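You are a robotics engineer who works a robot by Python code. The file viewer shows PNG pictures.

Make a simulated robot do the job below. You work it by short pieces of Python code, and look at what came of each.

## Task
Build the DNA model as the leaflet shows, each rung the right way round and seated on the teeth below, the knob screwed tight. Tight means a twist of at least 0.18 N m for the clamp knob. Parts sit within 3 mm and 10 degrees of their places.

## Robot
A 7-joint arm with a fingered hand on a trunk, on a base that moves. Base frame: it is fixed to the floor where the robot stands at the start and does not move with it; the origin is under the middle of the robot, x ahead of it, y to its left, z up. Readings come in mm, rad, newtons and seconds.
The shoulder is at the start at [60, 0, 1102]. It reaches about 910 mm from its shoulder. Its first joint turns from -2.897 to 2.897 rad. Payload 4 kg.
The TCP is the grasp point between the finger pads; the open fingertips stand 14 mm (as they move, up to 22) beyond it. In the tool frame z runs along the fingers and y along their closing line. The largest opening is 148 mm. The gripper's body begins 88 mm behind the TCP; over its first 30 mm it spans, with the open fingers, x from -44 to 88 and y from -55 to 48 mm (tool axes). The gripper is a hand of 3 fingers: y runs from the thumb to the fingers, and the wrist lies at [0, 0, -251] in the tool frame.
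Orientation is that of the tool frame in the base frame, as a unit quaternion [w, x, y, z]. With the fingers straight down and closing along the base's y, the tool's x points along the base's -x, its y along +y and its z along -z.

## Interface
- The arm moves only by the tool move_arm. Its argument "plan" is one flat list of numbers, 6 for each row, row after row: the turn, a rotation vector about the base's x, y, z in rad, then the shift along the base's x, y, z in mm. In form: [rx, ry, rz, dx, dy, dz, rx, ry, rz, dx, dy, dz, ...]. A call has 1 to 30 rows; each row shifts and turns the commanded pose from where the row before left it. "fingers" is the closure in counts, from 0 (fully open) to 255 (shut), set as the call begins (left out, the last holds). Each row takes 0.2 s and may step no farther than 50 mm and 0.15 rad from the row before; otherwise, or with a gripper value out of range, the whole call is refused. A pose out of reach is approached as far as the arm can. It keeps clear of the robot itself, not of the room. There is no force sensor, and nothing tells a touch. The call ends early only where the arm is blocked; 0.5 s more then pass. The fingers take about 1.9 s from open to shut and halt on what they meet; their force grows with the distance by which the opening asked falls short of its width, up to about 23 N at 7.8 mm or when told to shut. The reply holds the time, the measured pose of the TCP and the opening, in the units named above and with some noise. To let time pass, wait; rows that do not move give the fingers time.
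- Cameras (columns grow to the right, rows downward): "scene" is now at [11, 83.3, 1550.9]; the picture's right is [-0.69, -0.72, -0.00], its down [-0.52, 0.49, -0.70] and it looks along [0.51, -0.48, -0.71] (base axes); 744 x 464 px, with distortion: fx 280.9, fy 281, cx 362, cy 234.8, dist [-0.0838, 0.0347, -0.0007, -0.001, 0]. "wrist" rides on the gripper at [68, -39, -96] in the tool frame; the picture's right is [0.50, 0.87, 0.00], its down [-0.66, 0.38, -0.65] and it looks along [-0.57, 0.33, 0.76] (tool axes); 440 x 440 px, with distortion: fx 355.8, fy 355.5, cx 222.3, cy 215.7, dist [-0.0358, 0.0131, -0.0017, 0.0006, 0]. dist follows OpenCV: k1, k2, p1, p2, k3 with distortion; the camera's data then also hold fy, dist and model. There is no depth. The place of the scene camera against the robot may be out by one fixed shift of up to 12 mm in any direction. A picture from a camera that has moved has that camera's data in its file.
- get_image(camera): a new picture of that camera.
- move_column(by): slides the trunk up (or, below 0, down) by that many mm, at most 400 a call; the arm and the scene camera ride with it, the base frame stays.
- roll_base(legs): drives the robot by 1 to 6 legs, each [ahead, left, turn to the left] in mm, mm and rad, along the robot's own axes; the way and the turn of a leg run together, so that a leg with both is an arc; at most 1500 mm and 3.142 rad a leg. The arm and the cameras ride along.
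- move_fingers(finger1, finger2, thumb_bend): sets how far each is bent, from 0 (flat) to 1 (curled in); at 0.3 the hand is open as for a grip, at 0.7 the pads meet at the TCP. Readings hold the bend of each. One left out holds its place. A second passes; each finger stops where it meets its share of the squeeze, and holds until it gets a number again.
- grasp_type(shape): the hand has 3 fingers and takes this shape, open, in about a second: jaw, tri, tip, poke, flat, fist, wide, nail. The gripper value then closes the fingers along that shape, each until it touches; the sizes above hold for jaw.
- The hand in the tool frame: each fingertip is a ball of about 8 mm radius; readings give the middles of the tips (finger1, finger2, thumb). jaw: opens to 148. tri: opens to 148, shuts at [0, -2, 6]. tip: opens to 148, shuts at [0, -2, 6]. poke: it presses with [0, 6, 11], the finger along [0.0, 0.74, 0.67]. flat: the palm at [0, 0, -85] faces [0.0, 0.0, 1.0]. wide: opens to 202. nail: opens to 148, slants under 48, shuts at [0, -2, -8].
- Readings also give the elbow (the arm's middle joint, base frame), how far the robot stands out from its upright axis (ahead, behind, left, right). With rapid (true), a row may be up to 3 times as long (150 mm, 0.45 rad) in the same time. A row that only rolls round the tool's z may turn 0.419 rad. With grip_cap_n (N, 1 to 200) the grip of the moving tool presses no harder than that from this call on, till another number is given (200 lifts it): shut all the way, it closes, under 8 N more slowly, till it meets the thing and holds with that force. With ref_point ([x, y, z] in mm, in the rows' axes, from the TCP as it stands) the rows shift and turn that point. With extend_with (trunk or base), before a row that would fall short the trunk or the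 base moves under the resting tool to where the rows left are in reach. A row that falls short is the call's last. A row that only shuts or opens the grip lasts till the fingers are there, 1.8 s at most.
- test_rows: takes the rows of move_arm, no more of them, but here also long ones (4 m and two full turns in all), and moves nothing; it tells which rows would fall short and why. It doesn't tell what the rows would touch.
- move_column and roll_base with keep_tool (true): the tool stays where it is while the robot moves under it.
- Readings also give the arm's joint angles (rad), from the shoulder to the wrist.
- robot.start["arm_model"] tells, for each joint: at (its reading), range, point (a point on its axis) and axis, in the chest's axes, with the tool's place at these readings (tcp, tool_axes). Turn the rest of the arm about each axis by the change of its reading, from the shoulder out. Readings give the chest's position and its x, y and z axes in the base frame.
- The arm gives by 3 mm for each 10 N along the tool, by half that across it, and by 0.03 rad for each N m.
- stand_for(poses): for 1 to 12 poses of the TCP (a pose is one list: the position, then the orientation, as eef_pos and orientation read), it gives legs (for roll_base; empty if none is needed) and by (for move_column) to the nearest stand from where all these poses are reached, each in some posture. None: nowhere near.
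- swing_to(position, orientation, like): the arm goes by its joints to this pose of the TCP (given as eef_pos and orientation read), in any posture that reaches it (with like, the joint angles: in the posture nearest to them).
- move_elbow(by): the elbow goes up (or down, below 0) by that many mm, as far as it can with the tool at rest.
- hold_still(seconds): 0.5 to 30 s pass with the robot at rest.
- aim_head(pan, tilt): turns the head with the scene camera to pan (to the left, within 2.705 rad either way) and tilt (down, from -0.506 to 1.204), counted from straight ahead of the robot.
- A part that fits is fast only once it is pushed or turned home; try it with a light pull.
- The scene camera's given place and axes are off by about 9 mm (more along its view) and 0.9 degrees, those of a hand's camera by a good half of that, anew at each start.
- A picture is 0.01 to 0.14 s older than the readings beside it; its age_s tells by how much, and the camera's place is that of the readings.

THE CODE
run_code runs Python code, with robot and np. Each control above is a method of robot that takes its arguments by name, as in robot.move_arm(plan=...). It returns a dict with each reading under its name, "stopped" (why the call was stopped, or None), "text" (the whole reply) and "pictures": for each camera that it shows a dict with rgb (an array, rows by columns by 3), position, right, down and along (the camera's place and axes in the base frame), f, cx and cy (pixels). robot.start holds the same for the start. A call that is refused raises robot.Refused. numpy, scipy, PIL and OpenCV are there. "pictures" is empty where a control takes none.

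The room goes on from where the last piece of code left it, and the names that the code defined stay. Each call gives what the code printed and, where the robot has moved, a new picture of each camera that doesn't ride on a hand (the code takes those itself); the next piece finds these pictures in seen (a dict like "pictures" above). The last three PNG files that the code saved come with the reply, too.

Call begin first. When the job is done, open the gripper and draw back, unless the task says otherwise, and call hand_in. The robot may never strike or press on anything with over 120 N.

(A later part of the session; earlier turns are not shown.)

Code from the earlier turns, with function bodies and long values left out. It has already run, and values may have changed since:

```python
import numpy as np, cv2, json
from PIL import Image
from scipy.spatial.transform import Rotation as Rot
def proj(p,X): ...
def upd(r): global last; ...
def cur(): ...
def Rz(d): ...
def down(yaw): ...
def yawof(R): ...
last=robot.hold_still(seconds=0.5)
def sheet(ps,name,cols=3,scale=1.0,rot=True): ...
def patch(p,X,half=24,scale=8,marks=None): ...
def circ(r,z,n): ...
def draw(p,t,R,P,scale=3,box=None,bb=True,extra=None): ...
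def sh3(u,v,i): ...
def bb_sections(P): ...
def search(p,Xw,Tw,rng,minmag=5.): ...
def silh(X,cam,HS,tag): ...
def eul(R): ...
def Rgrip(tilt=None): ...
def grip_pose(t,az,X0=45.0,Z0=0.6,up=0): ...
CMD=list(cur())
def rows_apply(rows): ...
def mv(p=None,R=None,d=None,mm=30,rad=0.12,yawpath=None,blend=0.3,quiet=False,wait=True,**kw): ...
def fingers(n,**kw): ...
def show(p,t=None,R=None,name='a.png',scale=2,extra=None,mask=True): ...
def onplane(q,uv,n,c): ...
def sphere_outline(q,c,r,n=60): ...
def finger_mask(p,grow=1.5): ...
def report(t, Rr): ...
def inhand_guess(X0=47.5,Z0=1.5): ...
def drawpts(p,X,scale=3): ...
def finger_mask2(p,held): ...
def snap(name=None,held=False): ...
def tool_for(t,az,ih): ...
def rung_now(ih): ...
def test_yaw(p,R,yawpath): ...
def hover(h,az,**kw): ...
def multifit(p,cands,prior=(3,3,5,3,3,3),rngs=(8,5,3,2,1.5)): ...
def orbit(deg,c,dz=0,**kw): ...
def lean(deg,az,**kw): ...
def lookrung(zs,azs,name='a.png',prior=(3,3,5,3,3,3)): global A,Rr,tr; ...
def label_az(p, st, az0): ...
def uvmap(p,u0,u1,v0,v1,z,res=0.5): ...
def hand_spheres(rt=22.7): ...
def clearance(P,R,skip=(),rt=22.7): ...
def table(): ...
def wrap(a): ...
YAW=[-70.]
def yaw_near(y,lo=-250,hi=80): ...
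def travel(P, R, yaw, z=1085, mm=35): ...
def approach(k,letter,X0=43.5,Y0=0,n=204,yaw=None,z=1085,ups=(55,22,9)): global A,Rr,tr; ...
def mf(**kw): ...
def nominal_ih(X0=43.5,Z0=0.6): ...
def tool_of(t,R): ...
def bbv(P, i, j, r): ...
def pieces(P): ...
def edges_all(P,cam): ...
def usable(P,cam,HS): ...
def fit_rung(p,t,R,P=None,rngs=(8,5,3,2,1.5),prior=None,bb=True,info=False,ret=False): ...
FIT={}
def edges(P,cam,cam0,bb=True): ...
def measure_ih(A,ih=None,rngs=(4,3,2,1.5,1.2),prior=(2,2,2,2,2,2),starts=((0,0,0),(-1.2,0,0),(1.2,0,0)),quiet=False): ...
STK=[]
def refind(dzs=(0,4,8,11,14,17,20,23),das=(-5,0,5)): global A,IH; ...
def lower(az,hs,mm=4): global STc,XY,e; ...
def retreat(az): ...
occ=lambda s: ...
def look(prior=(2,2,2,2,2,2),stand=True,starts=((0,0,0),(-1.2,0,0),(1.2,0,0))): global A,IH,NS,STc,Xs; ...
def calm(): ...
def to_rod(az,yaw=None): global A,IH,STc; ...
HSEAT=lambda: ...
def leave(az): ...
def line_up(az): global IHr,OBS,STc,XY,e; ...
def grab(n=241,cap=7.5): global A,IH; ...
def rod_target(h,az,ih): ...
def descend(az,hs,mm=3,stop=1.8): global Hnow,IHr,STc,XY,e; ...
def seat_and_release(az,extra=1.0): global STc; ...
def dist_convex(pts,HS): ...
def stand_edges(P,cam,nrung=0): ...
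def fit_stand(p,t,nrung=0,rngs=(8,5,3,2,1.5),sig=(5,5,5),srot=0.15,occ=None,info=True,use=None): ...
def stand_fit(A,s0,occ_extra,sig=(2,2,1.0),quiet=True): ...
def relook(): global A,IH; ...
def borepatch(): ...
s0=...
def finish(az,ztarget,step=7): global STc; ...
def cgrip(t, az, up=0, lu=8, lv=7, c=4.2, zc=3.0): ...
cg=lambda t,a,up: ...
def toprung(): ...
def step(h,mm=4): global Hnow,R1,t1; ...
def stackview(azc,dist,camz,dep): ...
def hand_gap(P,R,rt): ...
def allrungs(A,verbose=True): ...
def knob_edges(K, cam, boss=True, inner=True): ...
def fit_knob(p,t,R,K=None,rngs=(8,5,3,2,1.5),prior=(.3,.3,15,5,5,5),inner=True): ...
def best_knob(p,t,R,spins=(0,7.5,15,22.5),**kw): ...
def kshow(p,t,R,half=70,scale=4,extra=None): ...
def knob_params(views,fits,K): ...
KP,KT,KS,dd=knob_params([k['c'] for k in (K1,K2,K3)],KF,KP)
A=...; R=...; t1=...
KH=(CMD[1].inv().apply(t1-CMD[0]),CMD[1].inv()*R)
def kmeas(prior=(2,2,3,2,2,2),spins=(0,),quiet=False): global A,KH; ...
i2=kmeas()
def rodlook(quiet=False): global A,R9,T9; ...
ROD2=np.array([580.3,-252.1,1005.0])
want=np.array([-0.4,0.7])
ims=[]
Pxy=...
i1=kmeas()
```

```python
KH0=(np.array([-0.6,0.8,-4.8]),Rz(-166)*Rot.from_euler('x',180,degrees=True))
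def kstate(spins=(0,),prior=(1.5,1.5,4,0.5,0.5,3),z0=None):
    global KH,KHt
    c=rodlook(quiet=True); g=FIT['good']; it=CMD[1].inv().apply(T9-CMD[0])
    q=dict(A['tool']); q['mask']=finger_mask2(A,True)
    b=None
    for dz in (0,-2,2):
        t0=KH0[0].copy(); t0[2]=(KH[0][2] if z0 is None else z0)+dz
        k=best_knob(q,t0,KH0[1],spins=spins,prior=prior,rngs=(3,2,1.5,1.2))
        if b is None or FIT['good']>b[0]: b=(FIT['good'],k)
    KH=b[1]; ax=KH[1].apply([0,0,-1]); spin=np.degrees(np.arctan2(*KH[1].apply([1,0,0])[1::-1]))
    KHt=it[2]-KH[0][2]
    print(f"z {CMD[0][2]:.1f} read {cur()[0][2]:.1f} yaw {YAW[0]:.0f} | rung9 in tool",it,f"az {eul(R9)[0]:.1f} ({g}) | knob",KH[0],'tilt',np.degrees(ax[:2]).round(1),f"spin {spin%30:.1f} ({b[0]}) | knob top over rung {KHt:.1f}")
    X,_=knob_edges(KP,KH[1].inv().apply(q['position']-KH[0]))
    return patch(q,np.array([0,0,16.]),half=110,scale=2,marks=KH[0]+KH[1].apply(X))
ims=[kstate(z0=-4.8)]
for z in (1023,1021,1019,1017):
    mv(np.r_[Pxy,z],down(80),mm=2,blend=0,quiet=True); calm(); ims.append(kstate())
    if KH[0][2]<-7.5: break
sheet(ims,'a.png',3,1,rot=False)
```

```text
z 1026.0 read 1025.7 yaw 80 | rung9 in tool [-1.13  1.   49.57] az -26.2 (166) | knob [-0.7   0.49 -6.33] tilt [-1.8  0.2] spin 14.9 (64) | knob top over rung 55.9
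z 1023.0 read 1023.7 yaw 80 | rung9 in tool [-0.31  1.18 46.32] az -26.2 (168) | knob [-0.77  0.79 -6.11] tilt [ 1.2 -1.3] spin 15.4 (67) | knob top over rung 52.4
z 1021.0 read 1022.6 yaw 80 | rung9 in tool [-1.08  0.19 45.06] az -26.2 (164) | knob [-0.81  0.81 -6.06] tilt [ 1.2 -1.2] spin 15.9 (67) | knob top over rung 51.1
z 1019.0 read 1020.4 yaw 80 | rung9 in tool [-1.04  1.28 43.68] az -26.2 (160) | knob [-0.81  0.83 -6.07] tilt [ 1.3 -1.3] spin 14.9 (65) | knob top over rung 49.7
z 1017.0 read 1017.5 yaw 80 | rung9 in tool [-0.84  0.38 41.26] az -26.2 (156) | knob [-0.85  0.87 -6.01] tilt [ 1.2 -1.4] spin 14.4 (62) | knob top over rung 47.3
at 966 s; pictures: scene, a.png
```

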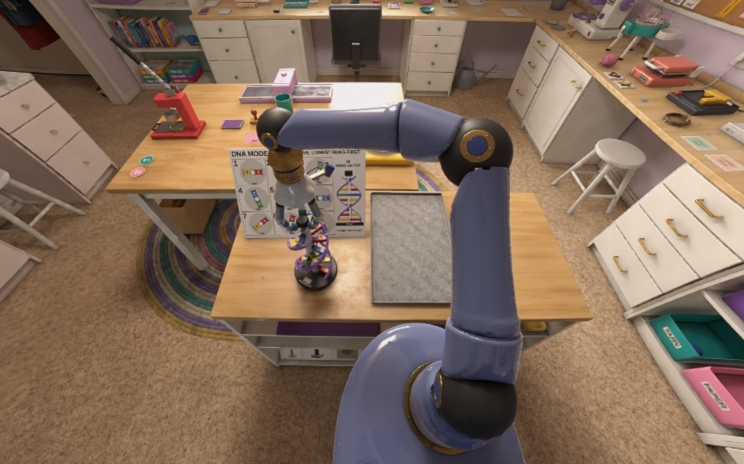

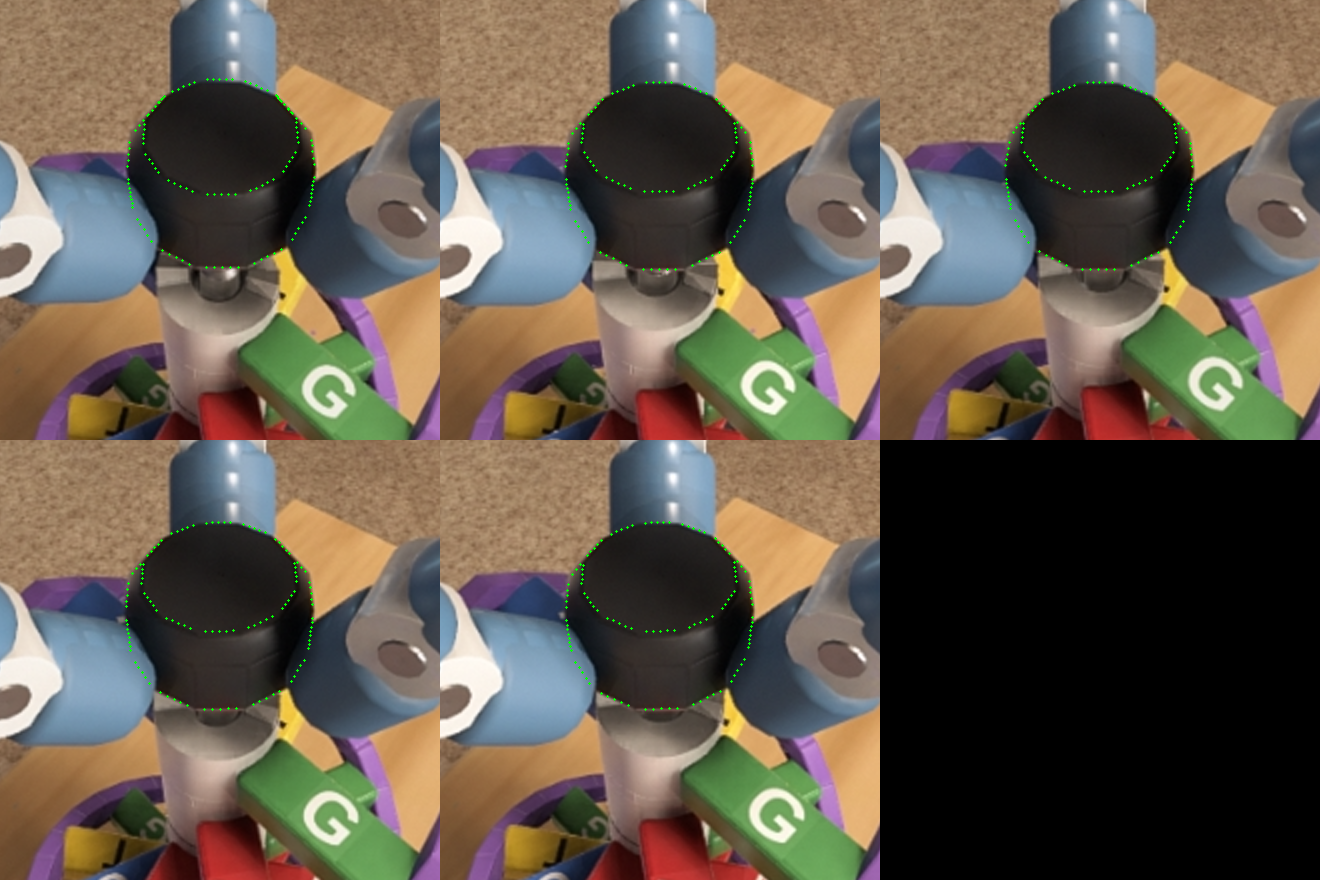

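```python
ims=[]; hprev=KHt
for z in (1015,1013,1011,1009):
    mv(np.r_[Pxy,z],down(80),mm=2,blend=0,quiet=True); calm(); ims.append(kstate())
    if KH[0][2]<-7.0 or (1017-z)-(hprev-KHt)>2.2: break
sheet(ims,'a.png',4,0.9,rot=False)
```

```text
z 1015.0 read 1017.0 yaw 80 | rung9 in tool [-0.77  0.49 40.06] az -26.2 (171) | knob [-0.73  0.61 -6.06] tilt [ 0.5 -0.2] spin 13.2 (61) | knob top over rung 46.1
z 1013.0 read 1014.5 yaw 80 | rung9 in tool [-0.66  0.62 37.79] az -26.2 (162) | knob [-0.86  0.81 -6.11] tilt [ 1.2 -2.1] spin 15.4 (60) | knob top over rung 43.9
z 1011.0 read 1010.9 yaw 80 | rung9 in tool [-0.91  0.36 34.73] az -26.1 (152) | knob [-0.9   0.14 -5.81] tilt [ 0.2 -0.9] spin 15.0 (62) | knob top over rung 40.5
z 1009.0 read 1010.5 yaw 80 | rung9 in tool [-0.97  0.26 34.27] az -26.1 (154) | knob [-1.02  0.06 -6.35] tilt [ 0.7 -1.4] spin 14.8 (57) | knob top over rung 40.6
at 972 s; pictures: scene, a.png
```

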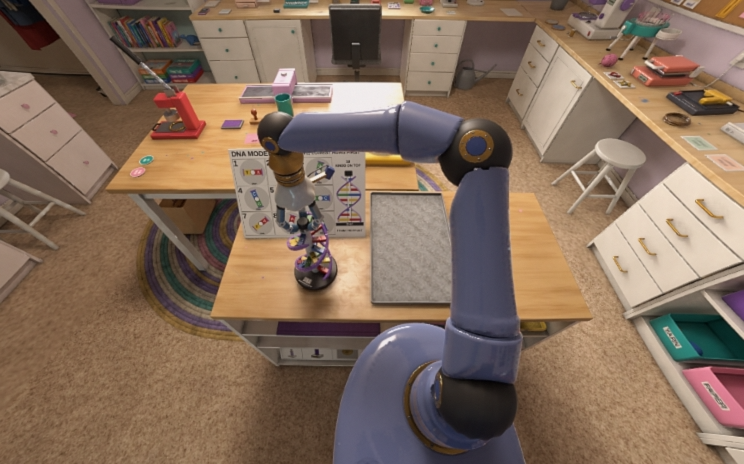

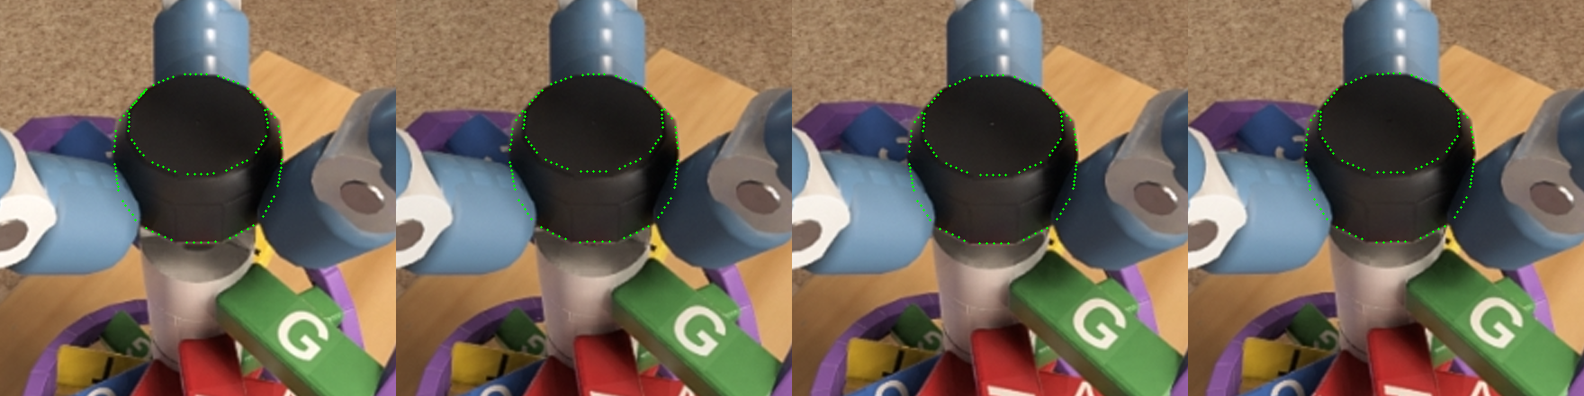

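```python
def turn(deg,dz=0,rad=0.12):
    y=YAW[0]+deg; mv(np.r_[Pxy,CMD[0][2]+dz],down(y),yawpath=deg,rad=rad,blend=0,quiet=True); YAW[0]=y; calm()
ims=[]
for i in range(3):
    turn(-60,-0.2); ims.append(kstate()); print('    q',last['joint angles'],last['fingertips'])
sheet(ims,'a.png',4,1,rot=False)
```

```text
z 1008.8 read 1009.8 yaw 20 | rung9 in tool [-0.71  0.68 33.83] az -26.3 (120) | knob [-0.88 -0.05 -6.9 ] tilt [0.1 1.5] spin 14.6 (68) | knob top over rung 40.7
    q [0.051, 0.766, 1.121, 1.576, -0.716, 1.26, -1.026] [[17.9, 10.4, 4.9], [-18.6, 9.5, 4.7], [-0.1, -21.1, 6.6]]
z 1008.6 read 1009.3 yaw -40 | rung9 in tool [-0.44  0.54 33.49] az -25.9 (131) | knob [-1.25  0.77 -6.83] tilt [0.6 0.5] spin 14.4 (65) | knob top over rung 40.3
    q [-0.059, 0.649, 0.895, 1.578, -0.538, 1.176, -0.098] [[18.5, 10.1, 5.0], [-18.6, 9.5, 4.7], [0.5, -21.2, 5.1]]
z 1008.4 read 1009.5 yaw -100 | rung9 in tool [-1.12 -0.01 33.38] az -26.1 (134) | knob [-1.18  0.41 -6.81] tilt [-1.3 -0.8] spin 13.2 (80) | knob top over rung 40.2
    q [-0.197, 0.574, 0.668, 1.576, -0.379, 1.126, 0.838] [[17.9, 11.1, 4.8], [-18.6, 9.5, 4.7], [0.5, -21.2, 5.1]]
at 982 s; pictures: scene, a.png
```

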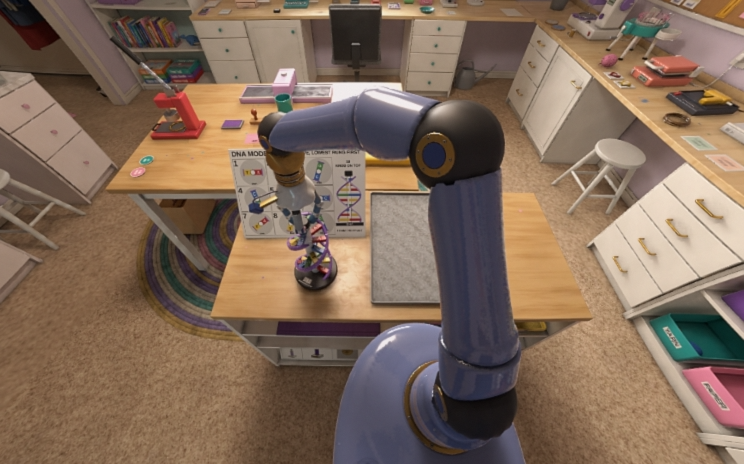

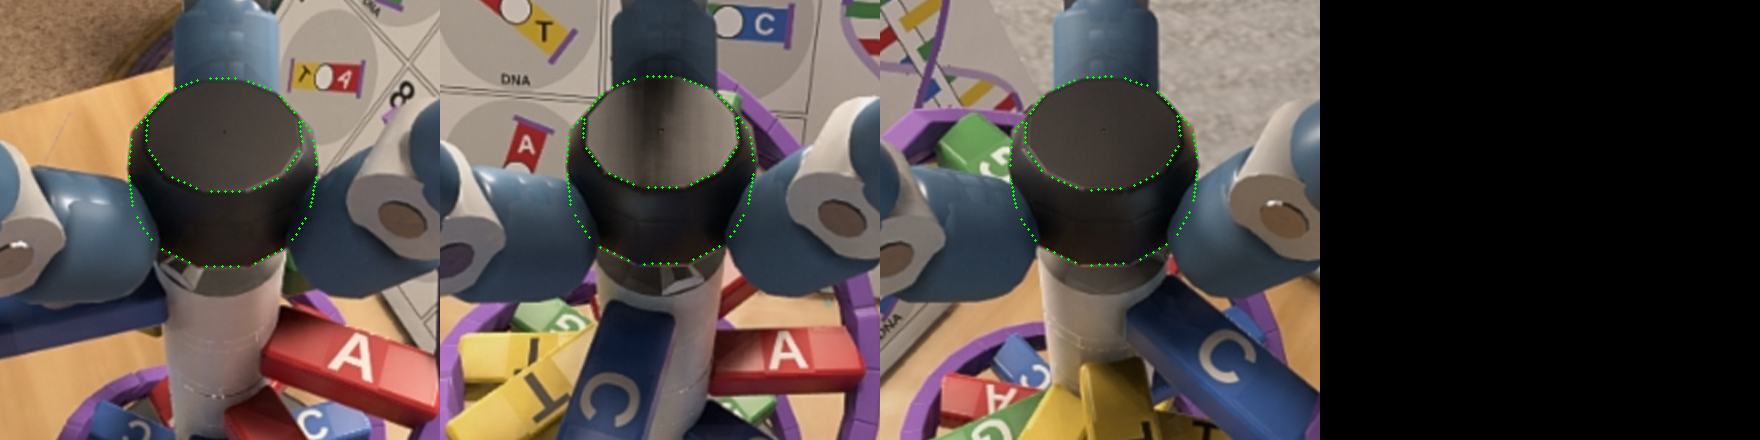

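```python
ims=[]
for d in (-45,-75):
    turn(d,d/360*1.25); ims.append(kstate()); print('    q',last['joint angles'],last['fingertips'])
sheet(ims,'a.png',4,1,rot=False)
```

```text
z 1008.2 read 1009.3 yaw -145 | rung9 in tool [-1.3   0.16 32.99] az -25.6 (99) | knob [ 0.04  0.51 -7.74] tilt [-0.4 -2.4] spin 13.8 (75) | knob top over rung 40.7
    q [-0.326, 0.527, 0.476, 1.581, -0.264, 1.094, 1.541] [[19.6, 11.2, 6.0], [-19.1, 11.6, 5.1], [0.5, -21.2, 5.1]]
z 1008.0 read 1009.3 yaw -220 | rung9 in tool [-1.08  1.09 32.98] az -26.2 (128) | knob [-0.62  1.25 -6.13] tilt [-1.6  1. ] spin 12.7 (66) | knob top over rung 39.1
    q [-0.518, 0.501, 0.209, 1.571, -0.115, 1.086, 2.733] [[19.6, 11.2, 5.0], [-17.4, 11.0, 5.5], [0.5, -20.0, 5.1]]
at 988 s; pictures: scene, a.png
```

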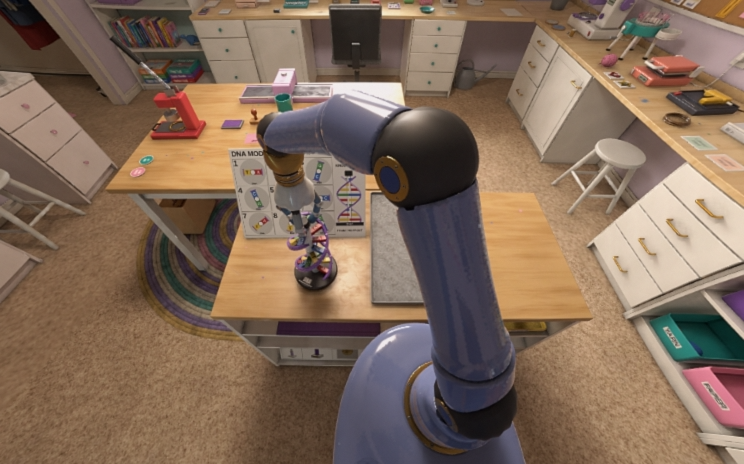

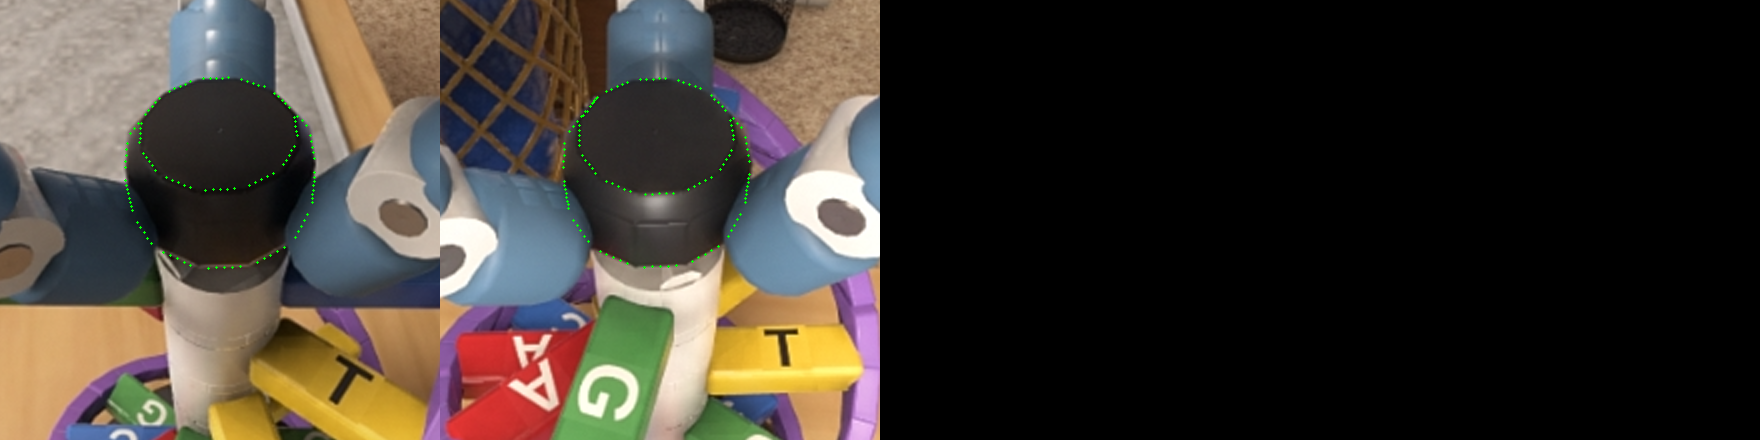

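```python
z0=CMD[0][2]; ims=[]
for dz in (1.5,3.5,1.2):
    mv(np.r_[Pxy,z0+dz],down(YAW[0]),mm=2,blend=0,quiet=True); calm(); ims.append(kstate())
sheet(ims,'a.png',4,1,rot=False)
```

```text
z 1009.5 read 1010.6 yaw -220 | rung9 in tool [-1.32  0.73 33.87] az -26.2 (129) | knob [-0.83  0.93 -5.28] tilt [-1.4  1.1] spin 13.3 (58) | knob top over rung 39.2
z 1011.5 read 1010.6 yaw -220 | rung9 in tool [-1.08  0.44 34.4 ] az -26.1 (137) | knob [-0.52  0.56 -4.95] tilt [-2.1  0.4] spin 14.0 (62) | knob top over rung 39.4
z 1009.2 read 1010.1 yaw -220 | rung9 in tool [-1.21  0.77 33.57] az -26.2 (127) | knob [-0.77  0.9  -5.53] tilt [-1.6  1.3] spin 13.5 (58) | knob top over rung 39.1
at 993 s; pictures: scene, a.png
```

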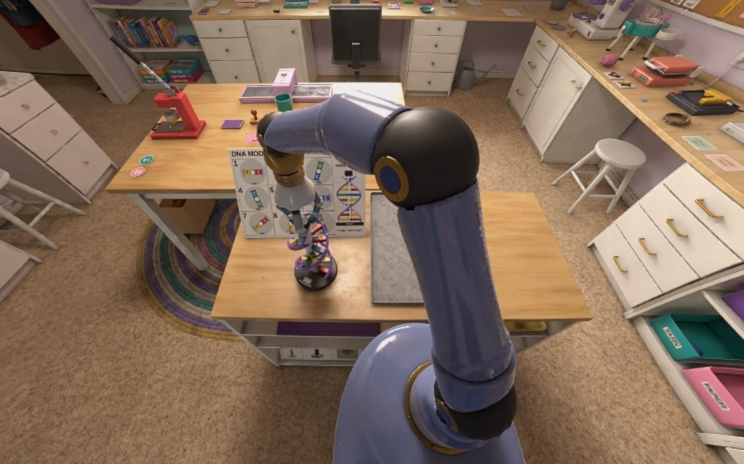

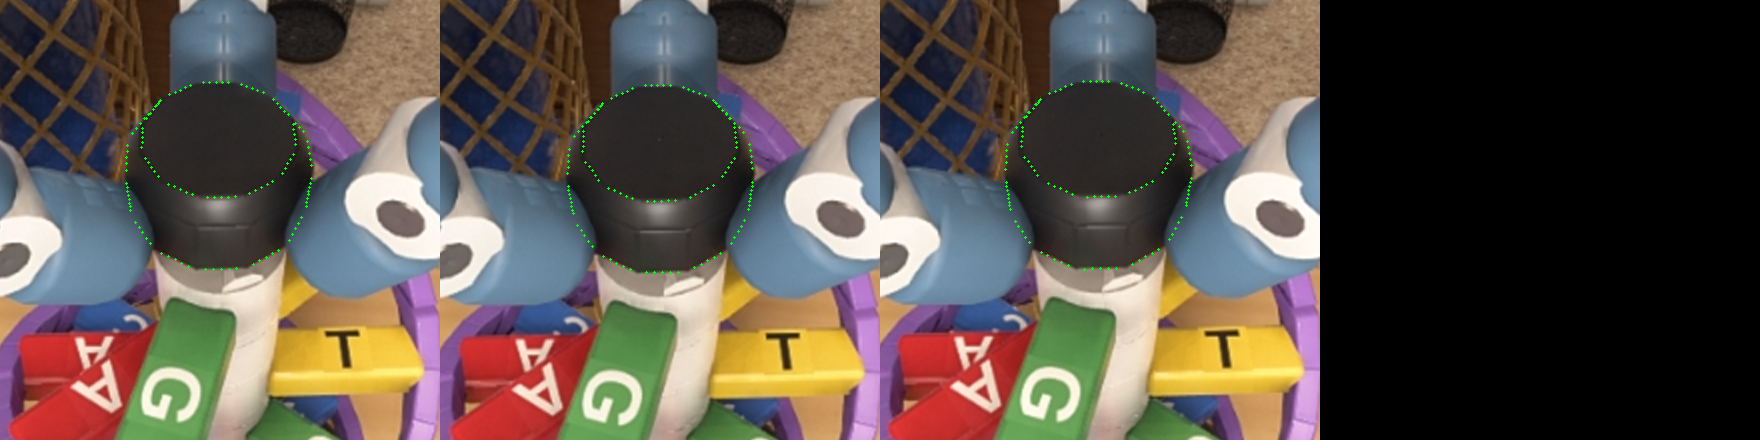

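```python
def back(to=80,z=None):
    fingers(168); y=to
    mv(np.r_[Pxy,CMD[0][2] if z is None else z],down(y),yawpath=y-YAW[0],rad=0.14,blend=0,quiet=True); YAW[0]=y; calm()
    im=kstate(spins=(0,7.5,15,22.5),z0=-5); return im
ims=[back(80,1010.0)]
fingers(222,grip_cap_n=8); calm(); ims.append(kstate())
for d in (-105,-105,-90):
    turn(d,d/360*1.3); ims.append(kstate(spins=(0,10,20))); print('    ',last['fingertips'])
sheet(ims,'a.png',3,1,rot=False)
```

```text
fingers 168 50.5 [[29.4, 15.4, 6.0], [-29.6, 15.7, 6.2], [0.4, -32.1, 6.5]]
z 1010.0 read 1010.7 yaw 80 | rung9 in tool [-1.09  1.66 34.69] az -25.7 (176) | knob [-1.05  1.07 -4.8 ] tilt [-0.1  2.1] spin 11.5 (87) | knob top over rung 39.5
fingers 222 29.6 [[19.3, 11.3, 4.8], [-19.0, 11.1, 4.8], [0.6, -20.1, 4.9]]
z 1010.0 read 1010.3 yaw 80 | rung9 in tool [-1.17  1.6  34.36] az -25.7 (144) | knob [-0.92  1.43 -5.47] tilt [ 0.  -0.3] spin 11.5 (69) | knob top over rung 39.8
z 1009.6 read 1011.0 yaw -25 | rung9 in tool [-0.23  0.52 33.85] az -26.0 (124) | knob [-1.1   0.56 -4.82] tilt [0.3 0.3] spin 11.4 (67) | knob top over rung 38.7
     [[19.3, 10.3, 5.3], [-18.5, 10.2, 5.2], [0.4, -21.5, 6.3]]
z 1009.2 read 1011.2 yaw -130 | rung9 in tool [-1.41  0.63 34.3 ] az -25.9 (98) | knob [-0.03  0.78 -5.7 ] tilt [-0.6 -2.1] spin 13.0 (80) | knob top over rung 40.0
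     [[18.8, 9.5, 5.7], [-19.4, 9.6, 5.3], [1.1, -20.5, 4.8]]
z 1008.9 read 1011.4 yaw -220 | rung9 in tool [-1.53  1.32 34.57] az -26.3 (131) | knob [-0.99  1.44 -3.61] tilt [-1.9  0.8] spin 10.0 (57) | knob top over rung 38.2
     [[18.9, 9.8, 4.9], [-18.7, 11.5, 6.1], [1.1, -20.5, 4.8]]
at 1021 s; pictures: scene, a.png
```

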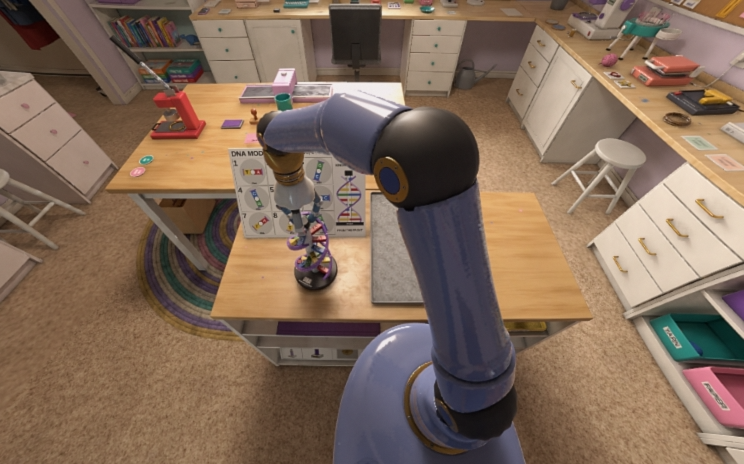

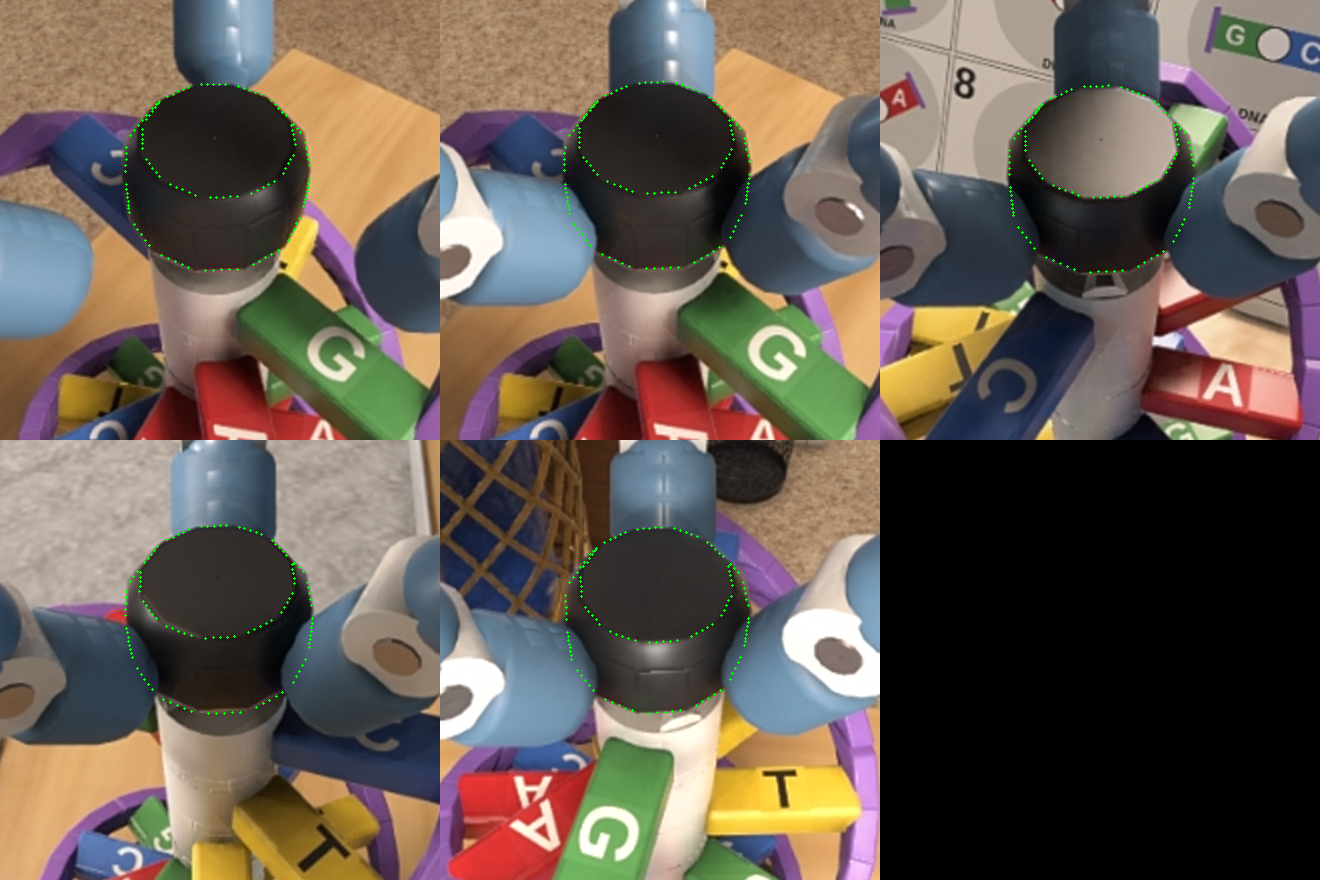

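```python
def stroke(steps,n=222,cap=8,zgrip=None,start=80,stop_slip=7,stop_rung=2.5):
    ims=[back(start,zgrip)]; s0=np.degrees(np.arctan2(*KH[1].apply([1,0,0])[1::-1]))
    fingers(n,grip_cap_n=cap); calm(); ims.append(kstate(spins=(0,10,20)))
    for d in steps:
        turn(d,d/360*1.25); ims.append(kstate(spins=(0,10,20)))
        s=np.degrees(np.arctan2(*KH[1].apply([1,0,0])[1::-1])); sl=(s-s0+15)%30-15
        print('      slip',round(sl,1),last['fingertips'])
        if abs(sl)>stop_slip or abs(eul(R9)[0]+26.1)>stop_rung: print('!! slip or drag'); break
    sheet(ims[-6:],'a.png',3,1,rot=False)
stroke((-75,-75,-75,-75),zgrip=1008.5)
```

```text
fingers 168 50.3 [[27.9, 15.8, 6.5], [-29.2, 16.8, 5.7], [0.1, -32.4, 7.2]]
z 1008.5 read 1012.8 yaw 80 | rung9 in tool [-0.68  0.03 35.28] az -25.8 (199) | knob [-0.57 -0.29 -3.06] tilt [-0.3  0.9] spin 12.3 (86) | knob top over rung 38.3
fingers 222 28.0 [[19.2, 10.3, 6.0], [-17.6, 10.2, 5.5], [-0.2, -22.0, 5.9]]
z 1008.5 read 1012.6 yaw 80 | rung9 in tool [-0.89  0.12 35.18] az -25.9 (156) | knob [-0.74  0.06 -3.25] tilt [-0.1 -0.4] spin 11.4 (66) | knob top over rung 38.4
z 1008.2 read 1011.0 yaw 5 | rung9 in tool [-0.16 -0.06 34.74] az -25.9 (156) | knob [-0.41 -0.42 -3.56] tilt [-0.5  1.2] spin 11.0 (76) | knob top over rung 38.3
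      slip -1.4 [[18.6, 10.4, 6.0], [-17.0, 9.5, 5.0], [-0.2, -22.0, 5.9]]
z 1008.0 read 1011.8 yaw -70 | rung9 in tool [-0.24 -0.42 34.34] az -26.0 (153) | knob [-1.71  0.66 -1.77] tilt [0.7 0.8] spin 10.9 (70) | knob top over rung 36.1
      slip -1.5 [[18.6, 10.4, 6.0], [-18.0, 11.2, 5.9], [-0.2, -22.0, 5.9]]
z 1007.7 read 1012.2 yaw -145 | rung9 in tool [-1.42  0.08 34.16] az -25.4 (103) | knob [-0.24  0.2  -4.48] tilt [ 0.2 -1.5] spin 11.1 (80) | knob top over rung 38.6
      slip -1.2 [[17.5, 10.9, 5.1], [-19.0, 10.9, 5.7], [-0.4, -21.5, 5.2]]
z 1007.5 read 1012.4 yaw -220 | rung9 in tool [-1.68  0.63 34.71] az -25.7 (130) | knob [-1.21  0.68 -2.37] tilt [-1.6  0.7] spin 10.8 (57) | knob top over rung 37.1
      slip -1.6 [[17.5, 10.9, 5.1], [-19.0, 10.9, 5.7], [-0.4, -21.5, 5.2]]
at 1048 s; pictures: scene, a.png
```

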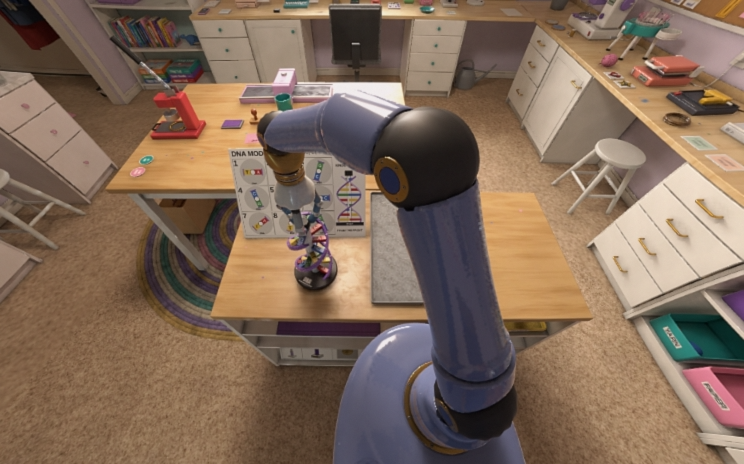

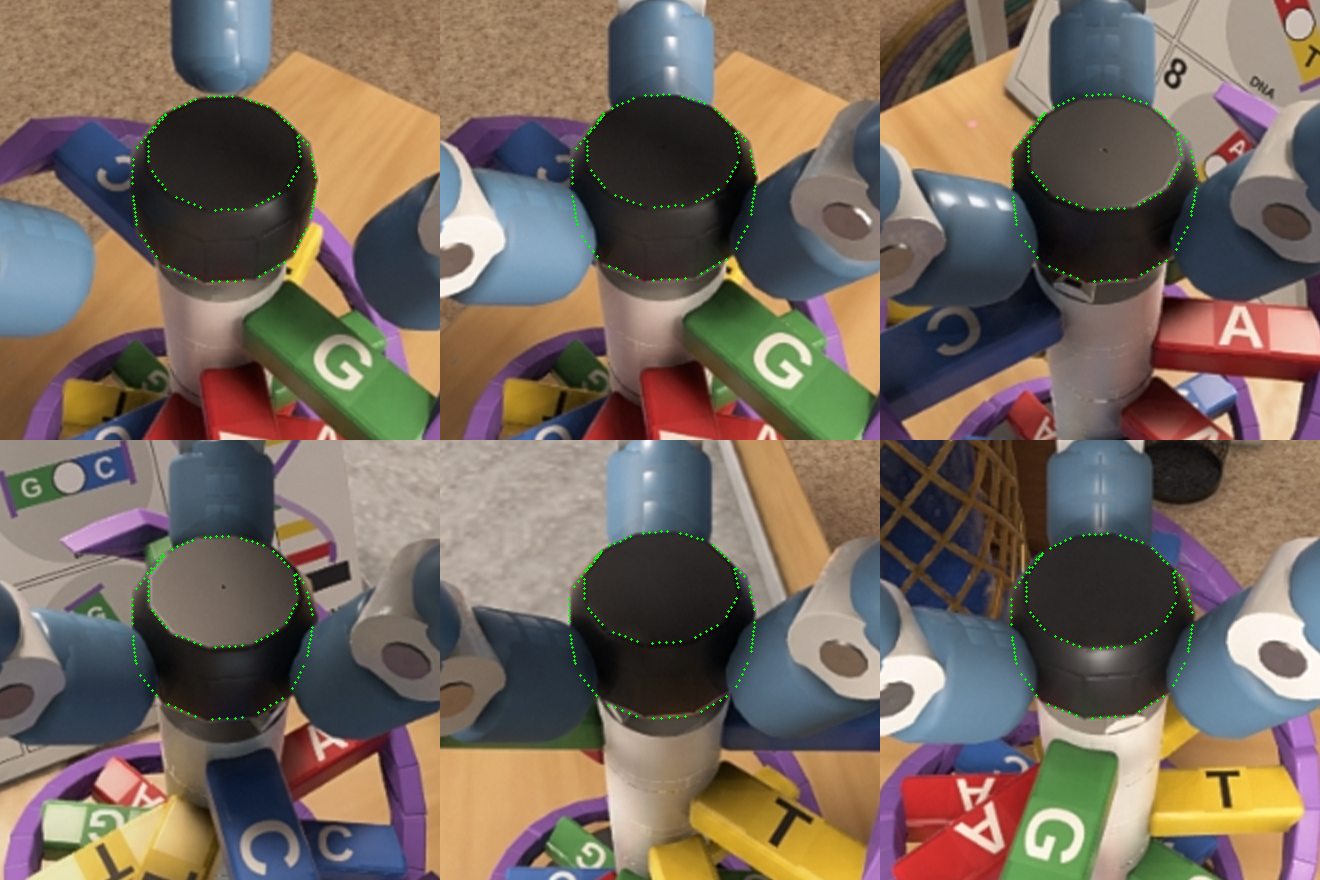

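```python
def recentre(zt=-5.4):
    global Pxy
    ps=[]
    for i in range(4): upd(robot.hold_still(seconds=0.5)); ps.append(cur()[0])
    pm=np.mean(ps,0); print('   mean reading - CMD',pm-CMD[0],'rot',np.degrees((cur()[1]*CMD[1].inv()).as_rotvec()))
    CMD[0][2]=pm[2]-0.3
    d=CMD[1].apply((KH[0]-[-0.75,0.6,zt])*[0.6,0.6,1]); Pxy=CMD[0][:2]+d[:2]
    mv(np.r_[Pxy,CMD[0][2]+d[2]],down(YAW[0]),mm=3,blend=0,quiet=True); calm()
    return kstate(spins=(0,10,20),z0=zt)
spinof=lambda: np.degrees(np.arctan2(*KH[1].apply([1,0,0])[1::-1]))
def regrip(start=80,n=222,cap=8):
    global s0
    back(start); im=recentre(); s0=spinof()
    fingers(n,grip_cap_n=cap); calm(); return [im,kstate(spins=(0,10,20))]
def turns(steps,stop_slip=7,stop_rung=2.5):
    ims=[]
    for d in steps:
        turn(d,d/360*1.25); ims.append(kstate(spins=(0,10,20))); sl=(spinof()-s0+15)%30-15
        print('      slip',round(sl,1),last['fingertips'],'yaw lag',round(wrap(yawof(cur()[1])-YAW[0]),2))
        if abs(sl)>stop_slip or abs(eul(R9)[0]+26.0)>stop_rung: print('!! slip or drag'); break
    return ims
ims=regrip(); ims+=turns((-45,-45,-45,-40,-40,-40,-45))
sheet(ims[-6:],'a.png',3,1,rot=False)
```

```text
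fingers 168 49.9 [[28.4, 17.7, 6.0], [-29.5, 16.2, 5.9], [0.0, -33.6, 5.5]]
z 1007.5 read 1012.8 yaw 80 | rung9 in tool [-0.76  1.51 34.69] az -25.5 (196) | knob [-0.68  0.98 -2.68] tilt [-0.5  1.1] spin 9.6 (92) | knob top over rung 37.4
   mean reading - CMD [1.65 0.03 5.34] rot [ 0.    0.   -0.87]
z 1009.8 read 1008.8 yaw 80 | rung9 in tool [-1.08  0.97 31.59] az -25.4 (182) | knob [-1.04  0.42 -5.76] tilt [-0.5  1.6] spin 10.0 (86) | knob top over rung 37.3
fingers 222 28.5 [[19.4, 11.0, 6.1], [-18.5, 10.8, 5.6], [0.6, -20.7, 4.5]]
z 1009.8 read 1008.2 yaw 80 | rung9 in tool [-1.14  0.91 31.02] az -25.4 (155) | knob [-1.03  0.71 -6.57] tilt [ 0.4 -0.4] spin 10.4 (67) | knob top over rung 37.6
z 1009.6 read 1007.3 yaw 35 | rung9 in tool [-0.46  0.71 31.62] az -25.6 (95) | knob [-0.64 -0.23 -6.  ] tilt [0.3 2.3] spin 6.4 (65) | knob top over rung 37.6
      slip -3.6 [[19.2, 9.5, 6.2], [-17.8, 10.1, 5.4], [0.1, -20.8, 5.6]] yaw lag -0.56
z 1009.5 read 1007.4 yaw -10 | rung9 in tool [-0.41  0.08 31.57] az -25.8 (154) | knob [-0.8  -0.18 -5.99] tilt [-0.5  0.6] spin 11.2 (68) | knob top over rung 37.6
      slip 1.2 [[18.8, 10.2, 5.4], [-17.8, 10.1, 5.4], [-0.5, -21.8, 6.5]] yaw lag -0.55
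z 1009.3 read 1007.6 yaw -55 | rung9 in tool [-0.51 -0.33 31.67] az -25.8 (128) | knob [-1.59  0.4  -4.88] tilt [ 0.3 -0.2] spin 9.2 (71) | knob top over rung 36.6
      slip -0.8 [[18.1, 9.5, 5.6], [-18.0, 10.1, 5.9], [0.9, -21.1, 5.9]] yaw lag -0.54
z 1009.2 read 1007.8 yaw -95 | rung9 in tool [-1.15 -0.25 31.76] az -25.4 (136) | knob [-1.32  0.44 -5.4 ] tilt [-1.3 -0.9] spin 11.1 (85) | knob top over rung 37.2
      slip 1.1 [[18.1, 9.5, 5.6], [-18.0, 10.1, 5.9], [0.2, -20.9, 4.6]] yaw lag -0.59
z 1009.0 read 1007.8 yaw -135 | rung9 in tool [-1.45 -0.14 31.18] az -24.9 (82) | knob [-0.18  0.11 -6.62] tilt [-0.9 -1.6] spin 10.3 (82) | knob top over rung 37.8
      slip 0.3 [[18.2, 11.0, 6.0], [-18.7, 11.6, 5.6], [0.2, -20.9, 4.6]] yaw lag -0.84
z 1008.9 read 1007.7 yaw -175 | rung9 in tool [-1.66  0.33 31.17] az -25.5 (131) | knob [-1.1   0.81 -5.12] tilt [-2.4 -1.2] spin 11.3 (72) | knob top over rung 36.3
      slip 1.3 [[17.1, 10.1, 5.7], [-19.1, 11.5, 6.0], [0.2, -20.9, 4.6]] yaw lag -0.53
z 1008.7 read 1007.5 yaw -220 | rung9 in tool [-1.92  0.63 31.34] az -25.7 (132) | knob [-1.17  0.72 -5.1 ] tilt [-1.9  0.2] spin 10.2 (61) | knob top over rung 36.4
      slip 0.2 [[17.1, 10.1, 5.7], [-18.7, 10.4, 5.9], [0.2, -20.9, 4.6]] yaw lag -0.5
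at 1084 s; pictures: scene, a.png
```

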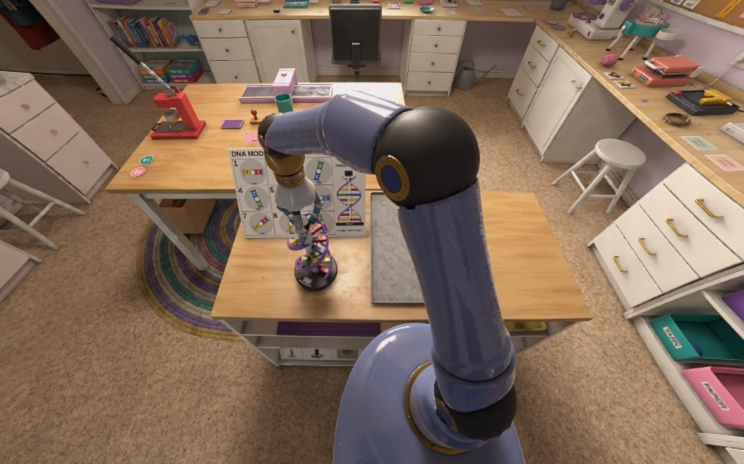

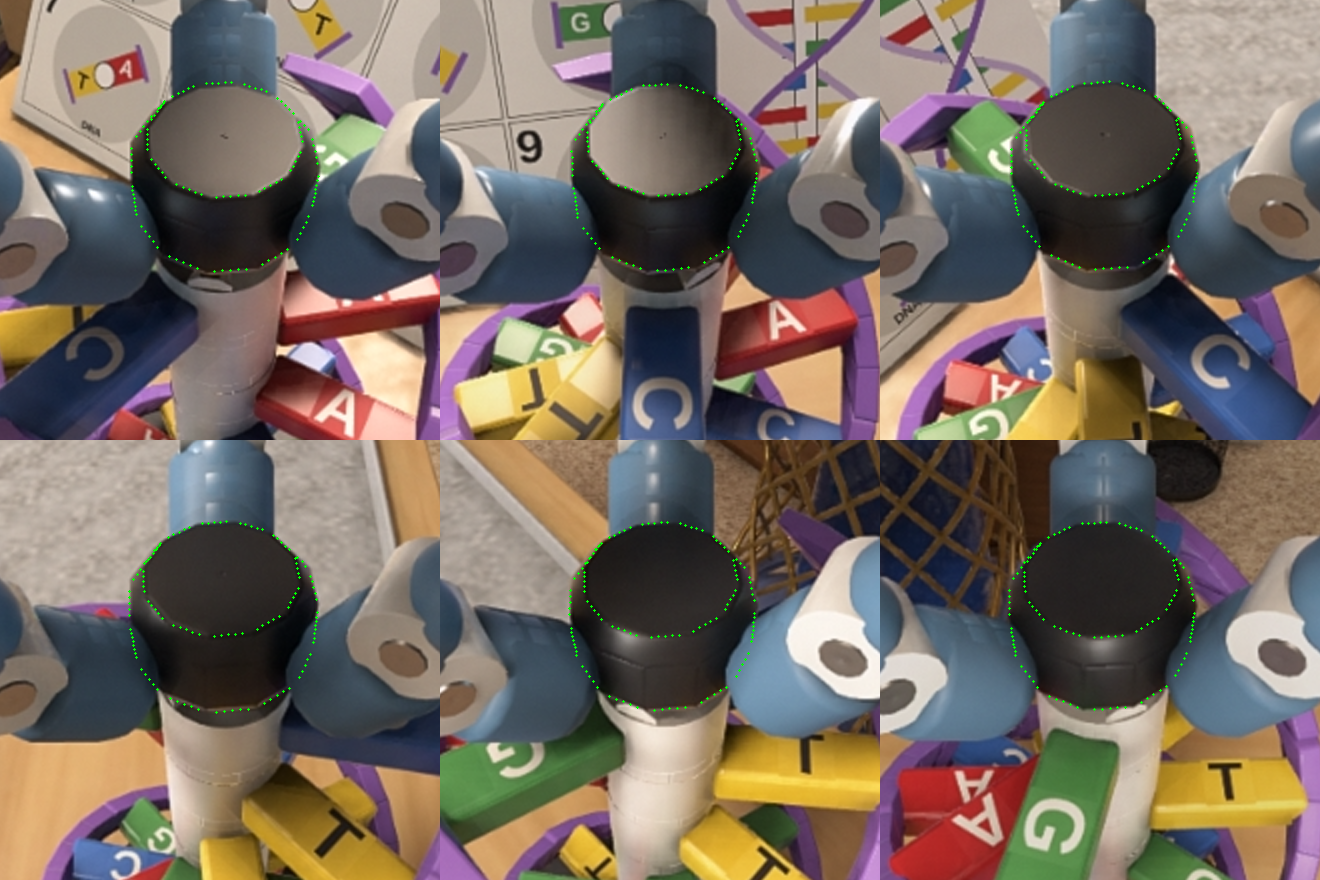

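```python
ims=regrip(start=85); ims+=turns((-20,)*15)
sheet(ims[-6:],'a.png',3,1,rot=False)
```

```text
fingers 168 51.3 [[28.0, 16.9, 6.1], [-29.0, 17.3, 6.4], [0.8, -32.7, 4.5]]
z 1008.7 read 1010.0 yaw 85 | rung9 in tool [-0.6   0.56 33.41] az -25.4 (183) | knob [-0.61  0.29 -2.86] tilt [-0.5  0.2] spin 16.6 (85) | knob top over rung 36.3
   mean reading - CMD [1.39 0.33 1.26] rot [ 0.08  0.08 -1.  ]
z 1007.2 read 1007.0 yaw 85 | rung9 in tool [-0.68  1.74 30.45] az -25.4 (184) | knob [-0.76  1.12 -5.81] tilt [-0.3  2.4] spin 14.7 (89) | knob top over rung 36.3
fingers 222 27.3 [[19.6, 10.9, 6.0], [-19.0, 9.0, 5.7], [-0.3, -20.3, 6.2]]
z 1007.2 read 1006.8 yaw 85 | rung9 in tool [-0.98  1.25 30.23] az -25.5 (156) | knob [-0.94  1.03 -6.22] tilt [ 0.3 -0.6] spin 16.8 (64) | knob top over rung 36.4
z 1007.1 read 1005.7 yaw 65 | rung9 in tool [-1.08  1.21 30.61] az -25.7 (155) | knob [ 0.61  0.36 -7.16] tilt [-1.8 -0.9] spin 15.1 (68) | knob top over rung 37.8
      slip 0.4 [[19.0, 10.7, 6.1], [-18.1, 9.1, 5.1], [-0.3, -20.3, 6.2]] yaw lag -0.83
z 1007.0 read 1005.6 yaw 45 | rung9 in tool [-0.68  0.94 29.95] az -25.6 (90) | knob [ 0.15 -0.26 -7.35] tilt [1.2 1.8] spin 13.9 (82) | knob top over rung 37.3
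      slip -0.8 [[19.0, 10.7, 6.1], [-19.1, 9.1, 6.0], [-0.3, -20.3, 6.2]] yaw lag -0.69
z 1006.9 read 1005.5 yaw 25 | rung9 in tool [-0.34  0.93 30.12] az -25.5 (95) | knob [-0.4   0.74 -6.35] tilt [-0.2 -0.8] spin 11.8 (67) | knob top over rung 36.5
      slip -2.8 [[19.5, 10.1, 5.8], [-18.0, 10.1, 6.2], [-0.3, -20.3, 6.2]] yaw lag -0.76
z 1006.9 read 1005.4 yaw 5 | rung9 in tool [-0.01  0.91 29.91] az -25.6 (129) | knob [-0.59  0.41 -6.3 ] tilt [0.  1.6] spin 14.5 (85) | knob top over rung 36.2
      slip -0.2 [[19.0, 11.3, 5.9], [-18.0, 10.1, 6.2], [-0.3, -20.3, 6.2]] yaw lag -0.76
z 1006.8 read 1006.8 yaw -15 | rung9 in tool [-0.3   0.52 30.25] az -25.5 (130) | knob [-1.23  0.72 -5.22] tilt [0.3 1.5] spin 14.5 (70) | knob top over rung 35.5
      slip -0.2 [[18.8, 10.4, 6.1], [-18.8, 9.9, 5.6], [-0.3, -20.3, 6.2]] yaw lag -0.87
z 1006.7 read 1006.4 yaw -35 | rung9 in tool [-0.57  0.29 30.18] az -27.5 (133) | knob [-1.02  0.2  -6.49] tilt [-0.4  0.2] spin 13.8 (67) | knob top over rung 36.7
      slip -0.9 [[17.4, 9.9, 6.1], [-17.8, 9.7, 6.3], [-0.2, -21.2, 4.7]] yaw lag -0.89
z 1006.7 read 1006.2 yaw -55 | rung9 in tool [-0.35  0.16 29.59] az -29.8 (122) | knob [-1.47  0.71 -5.52] tilt [-0.   0.4] spin 12.5 (62) | knob top over rung 35.1
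      slip -2.2 [[18.6, 9.8, 6.3], [-17.8, 9.7, 6.3], [0.2, -20.5, 6.2]] yaw lag -0.44
!! slip or drag
at 1116 s; pictures: scene, a.png
```

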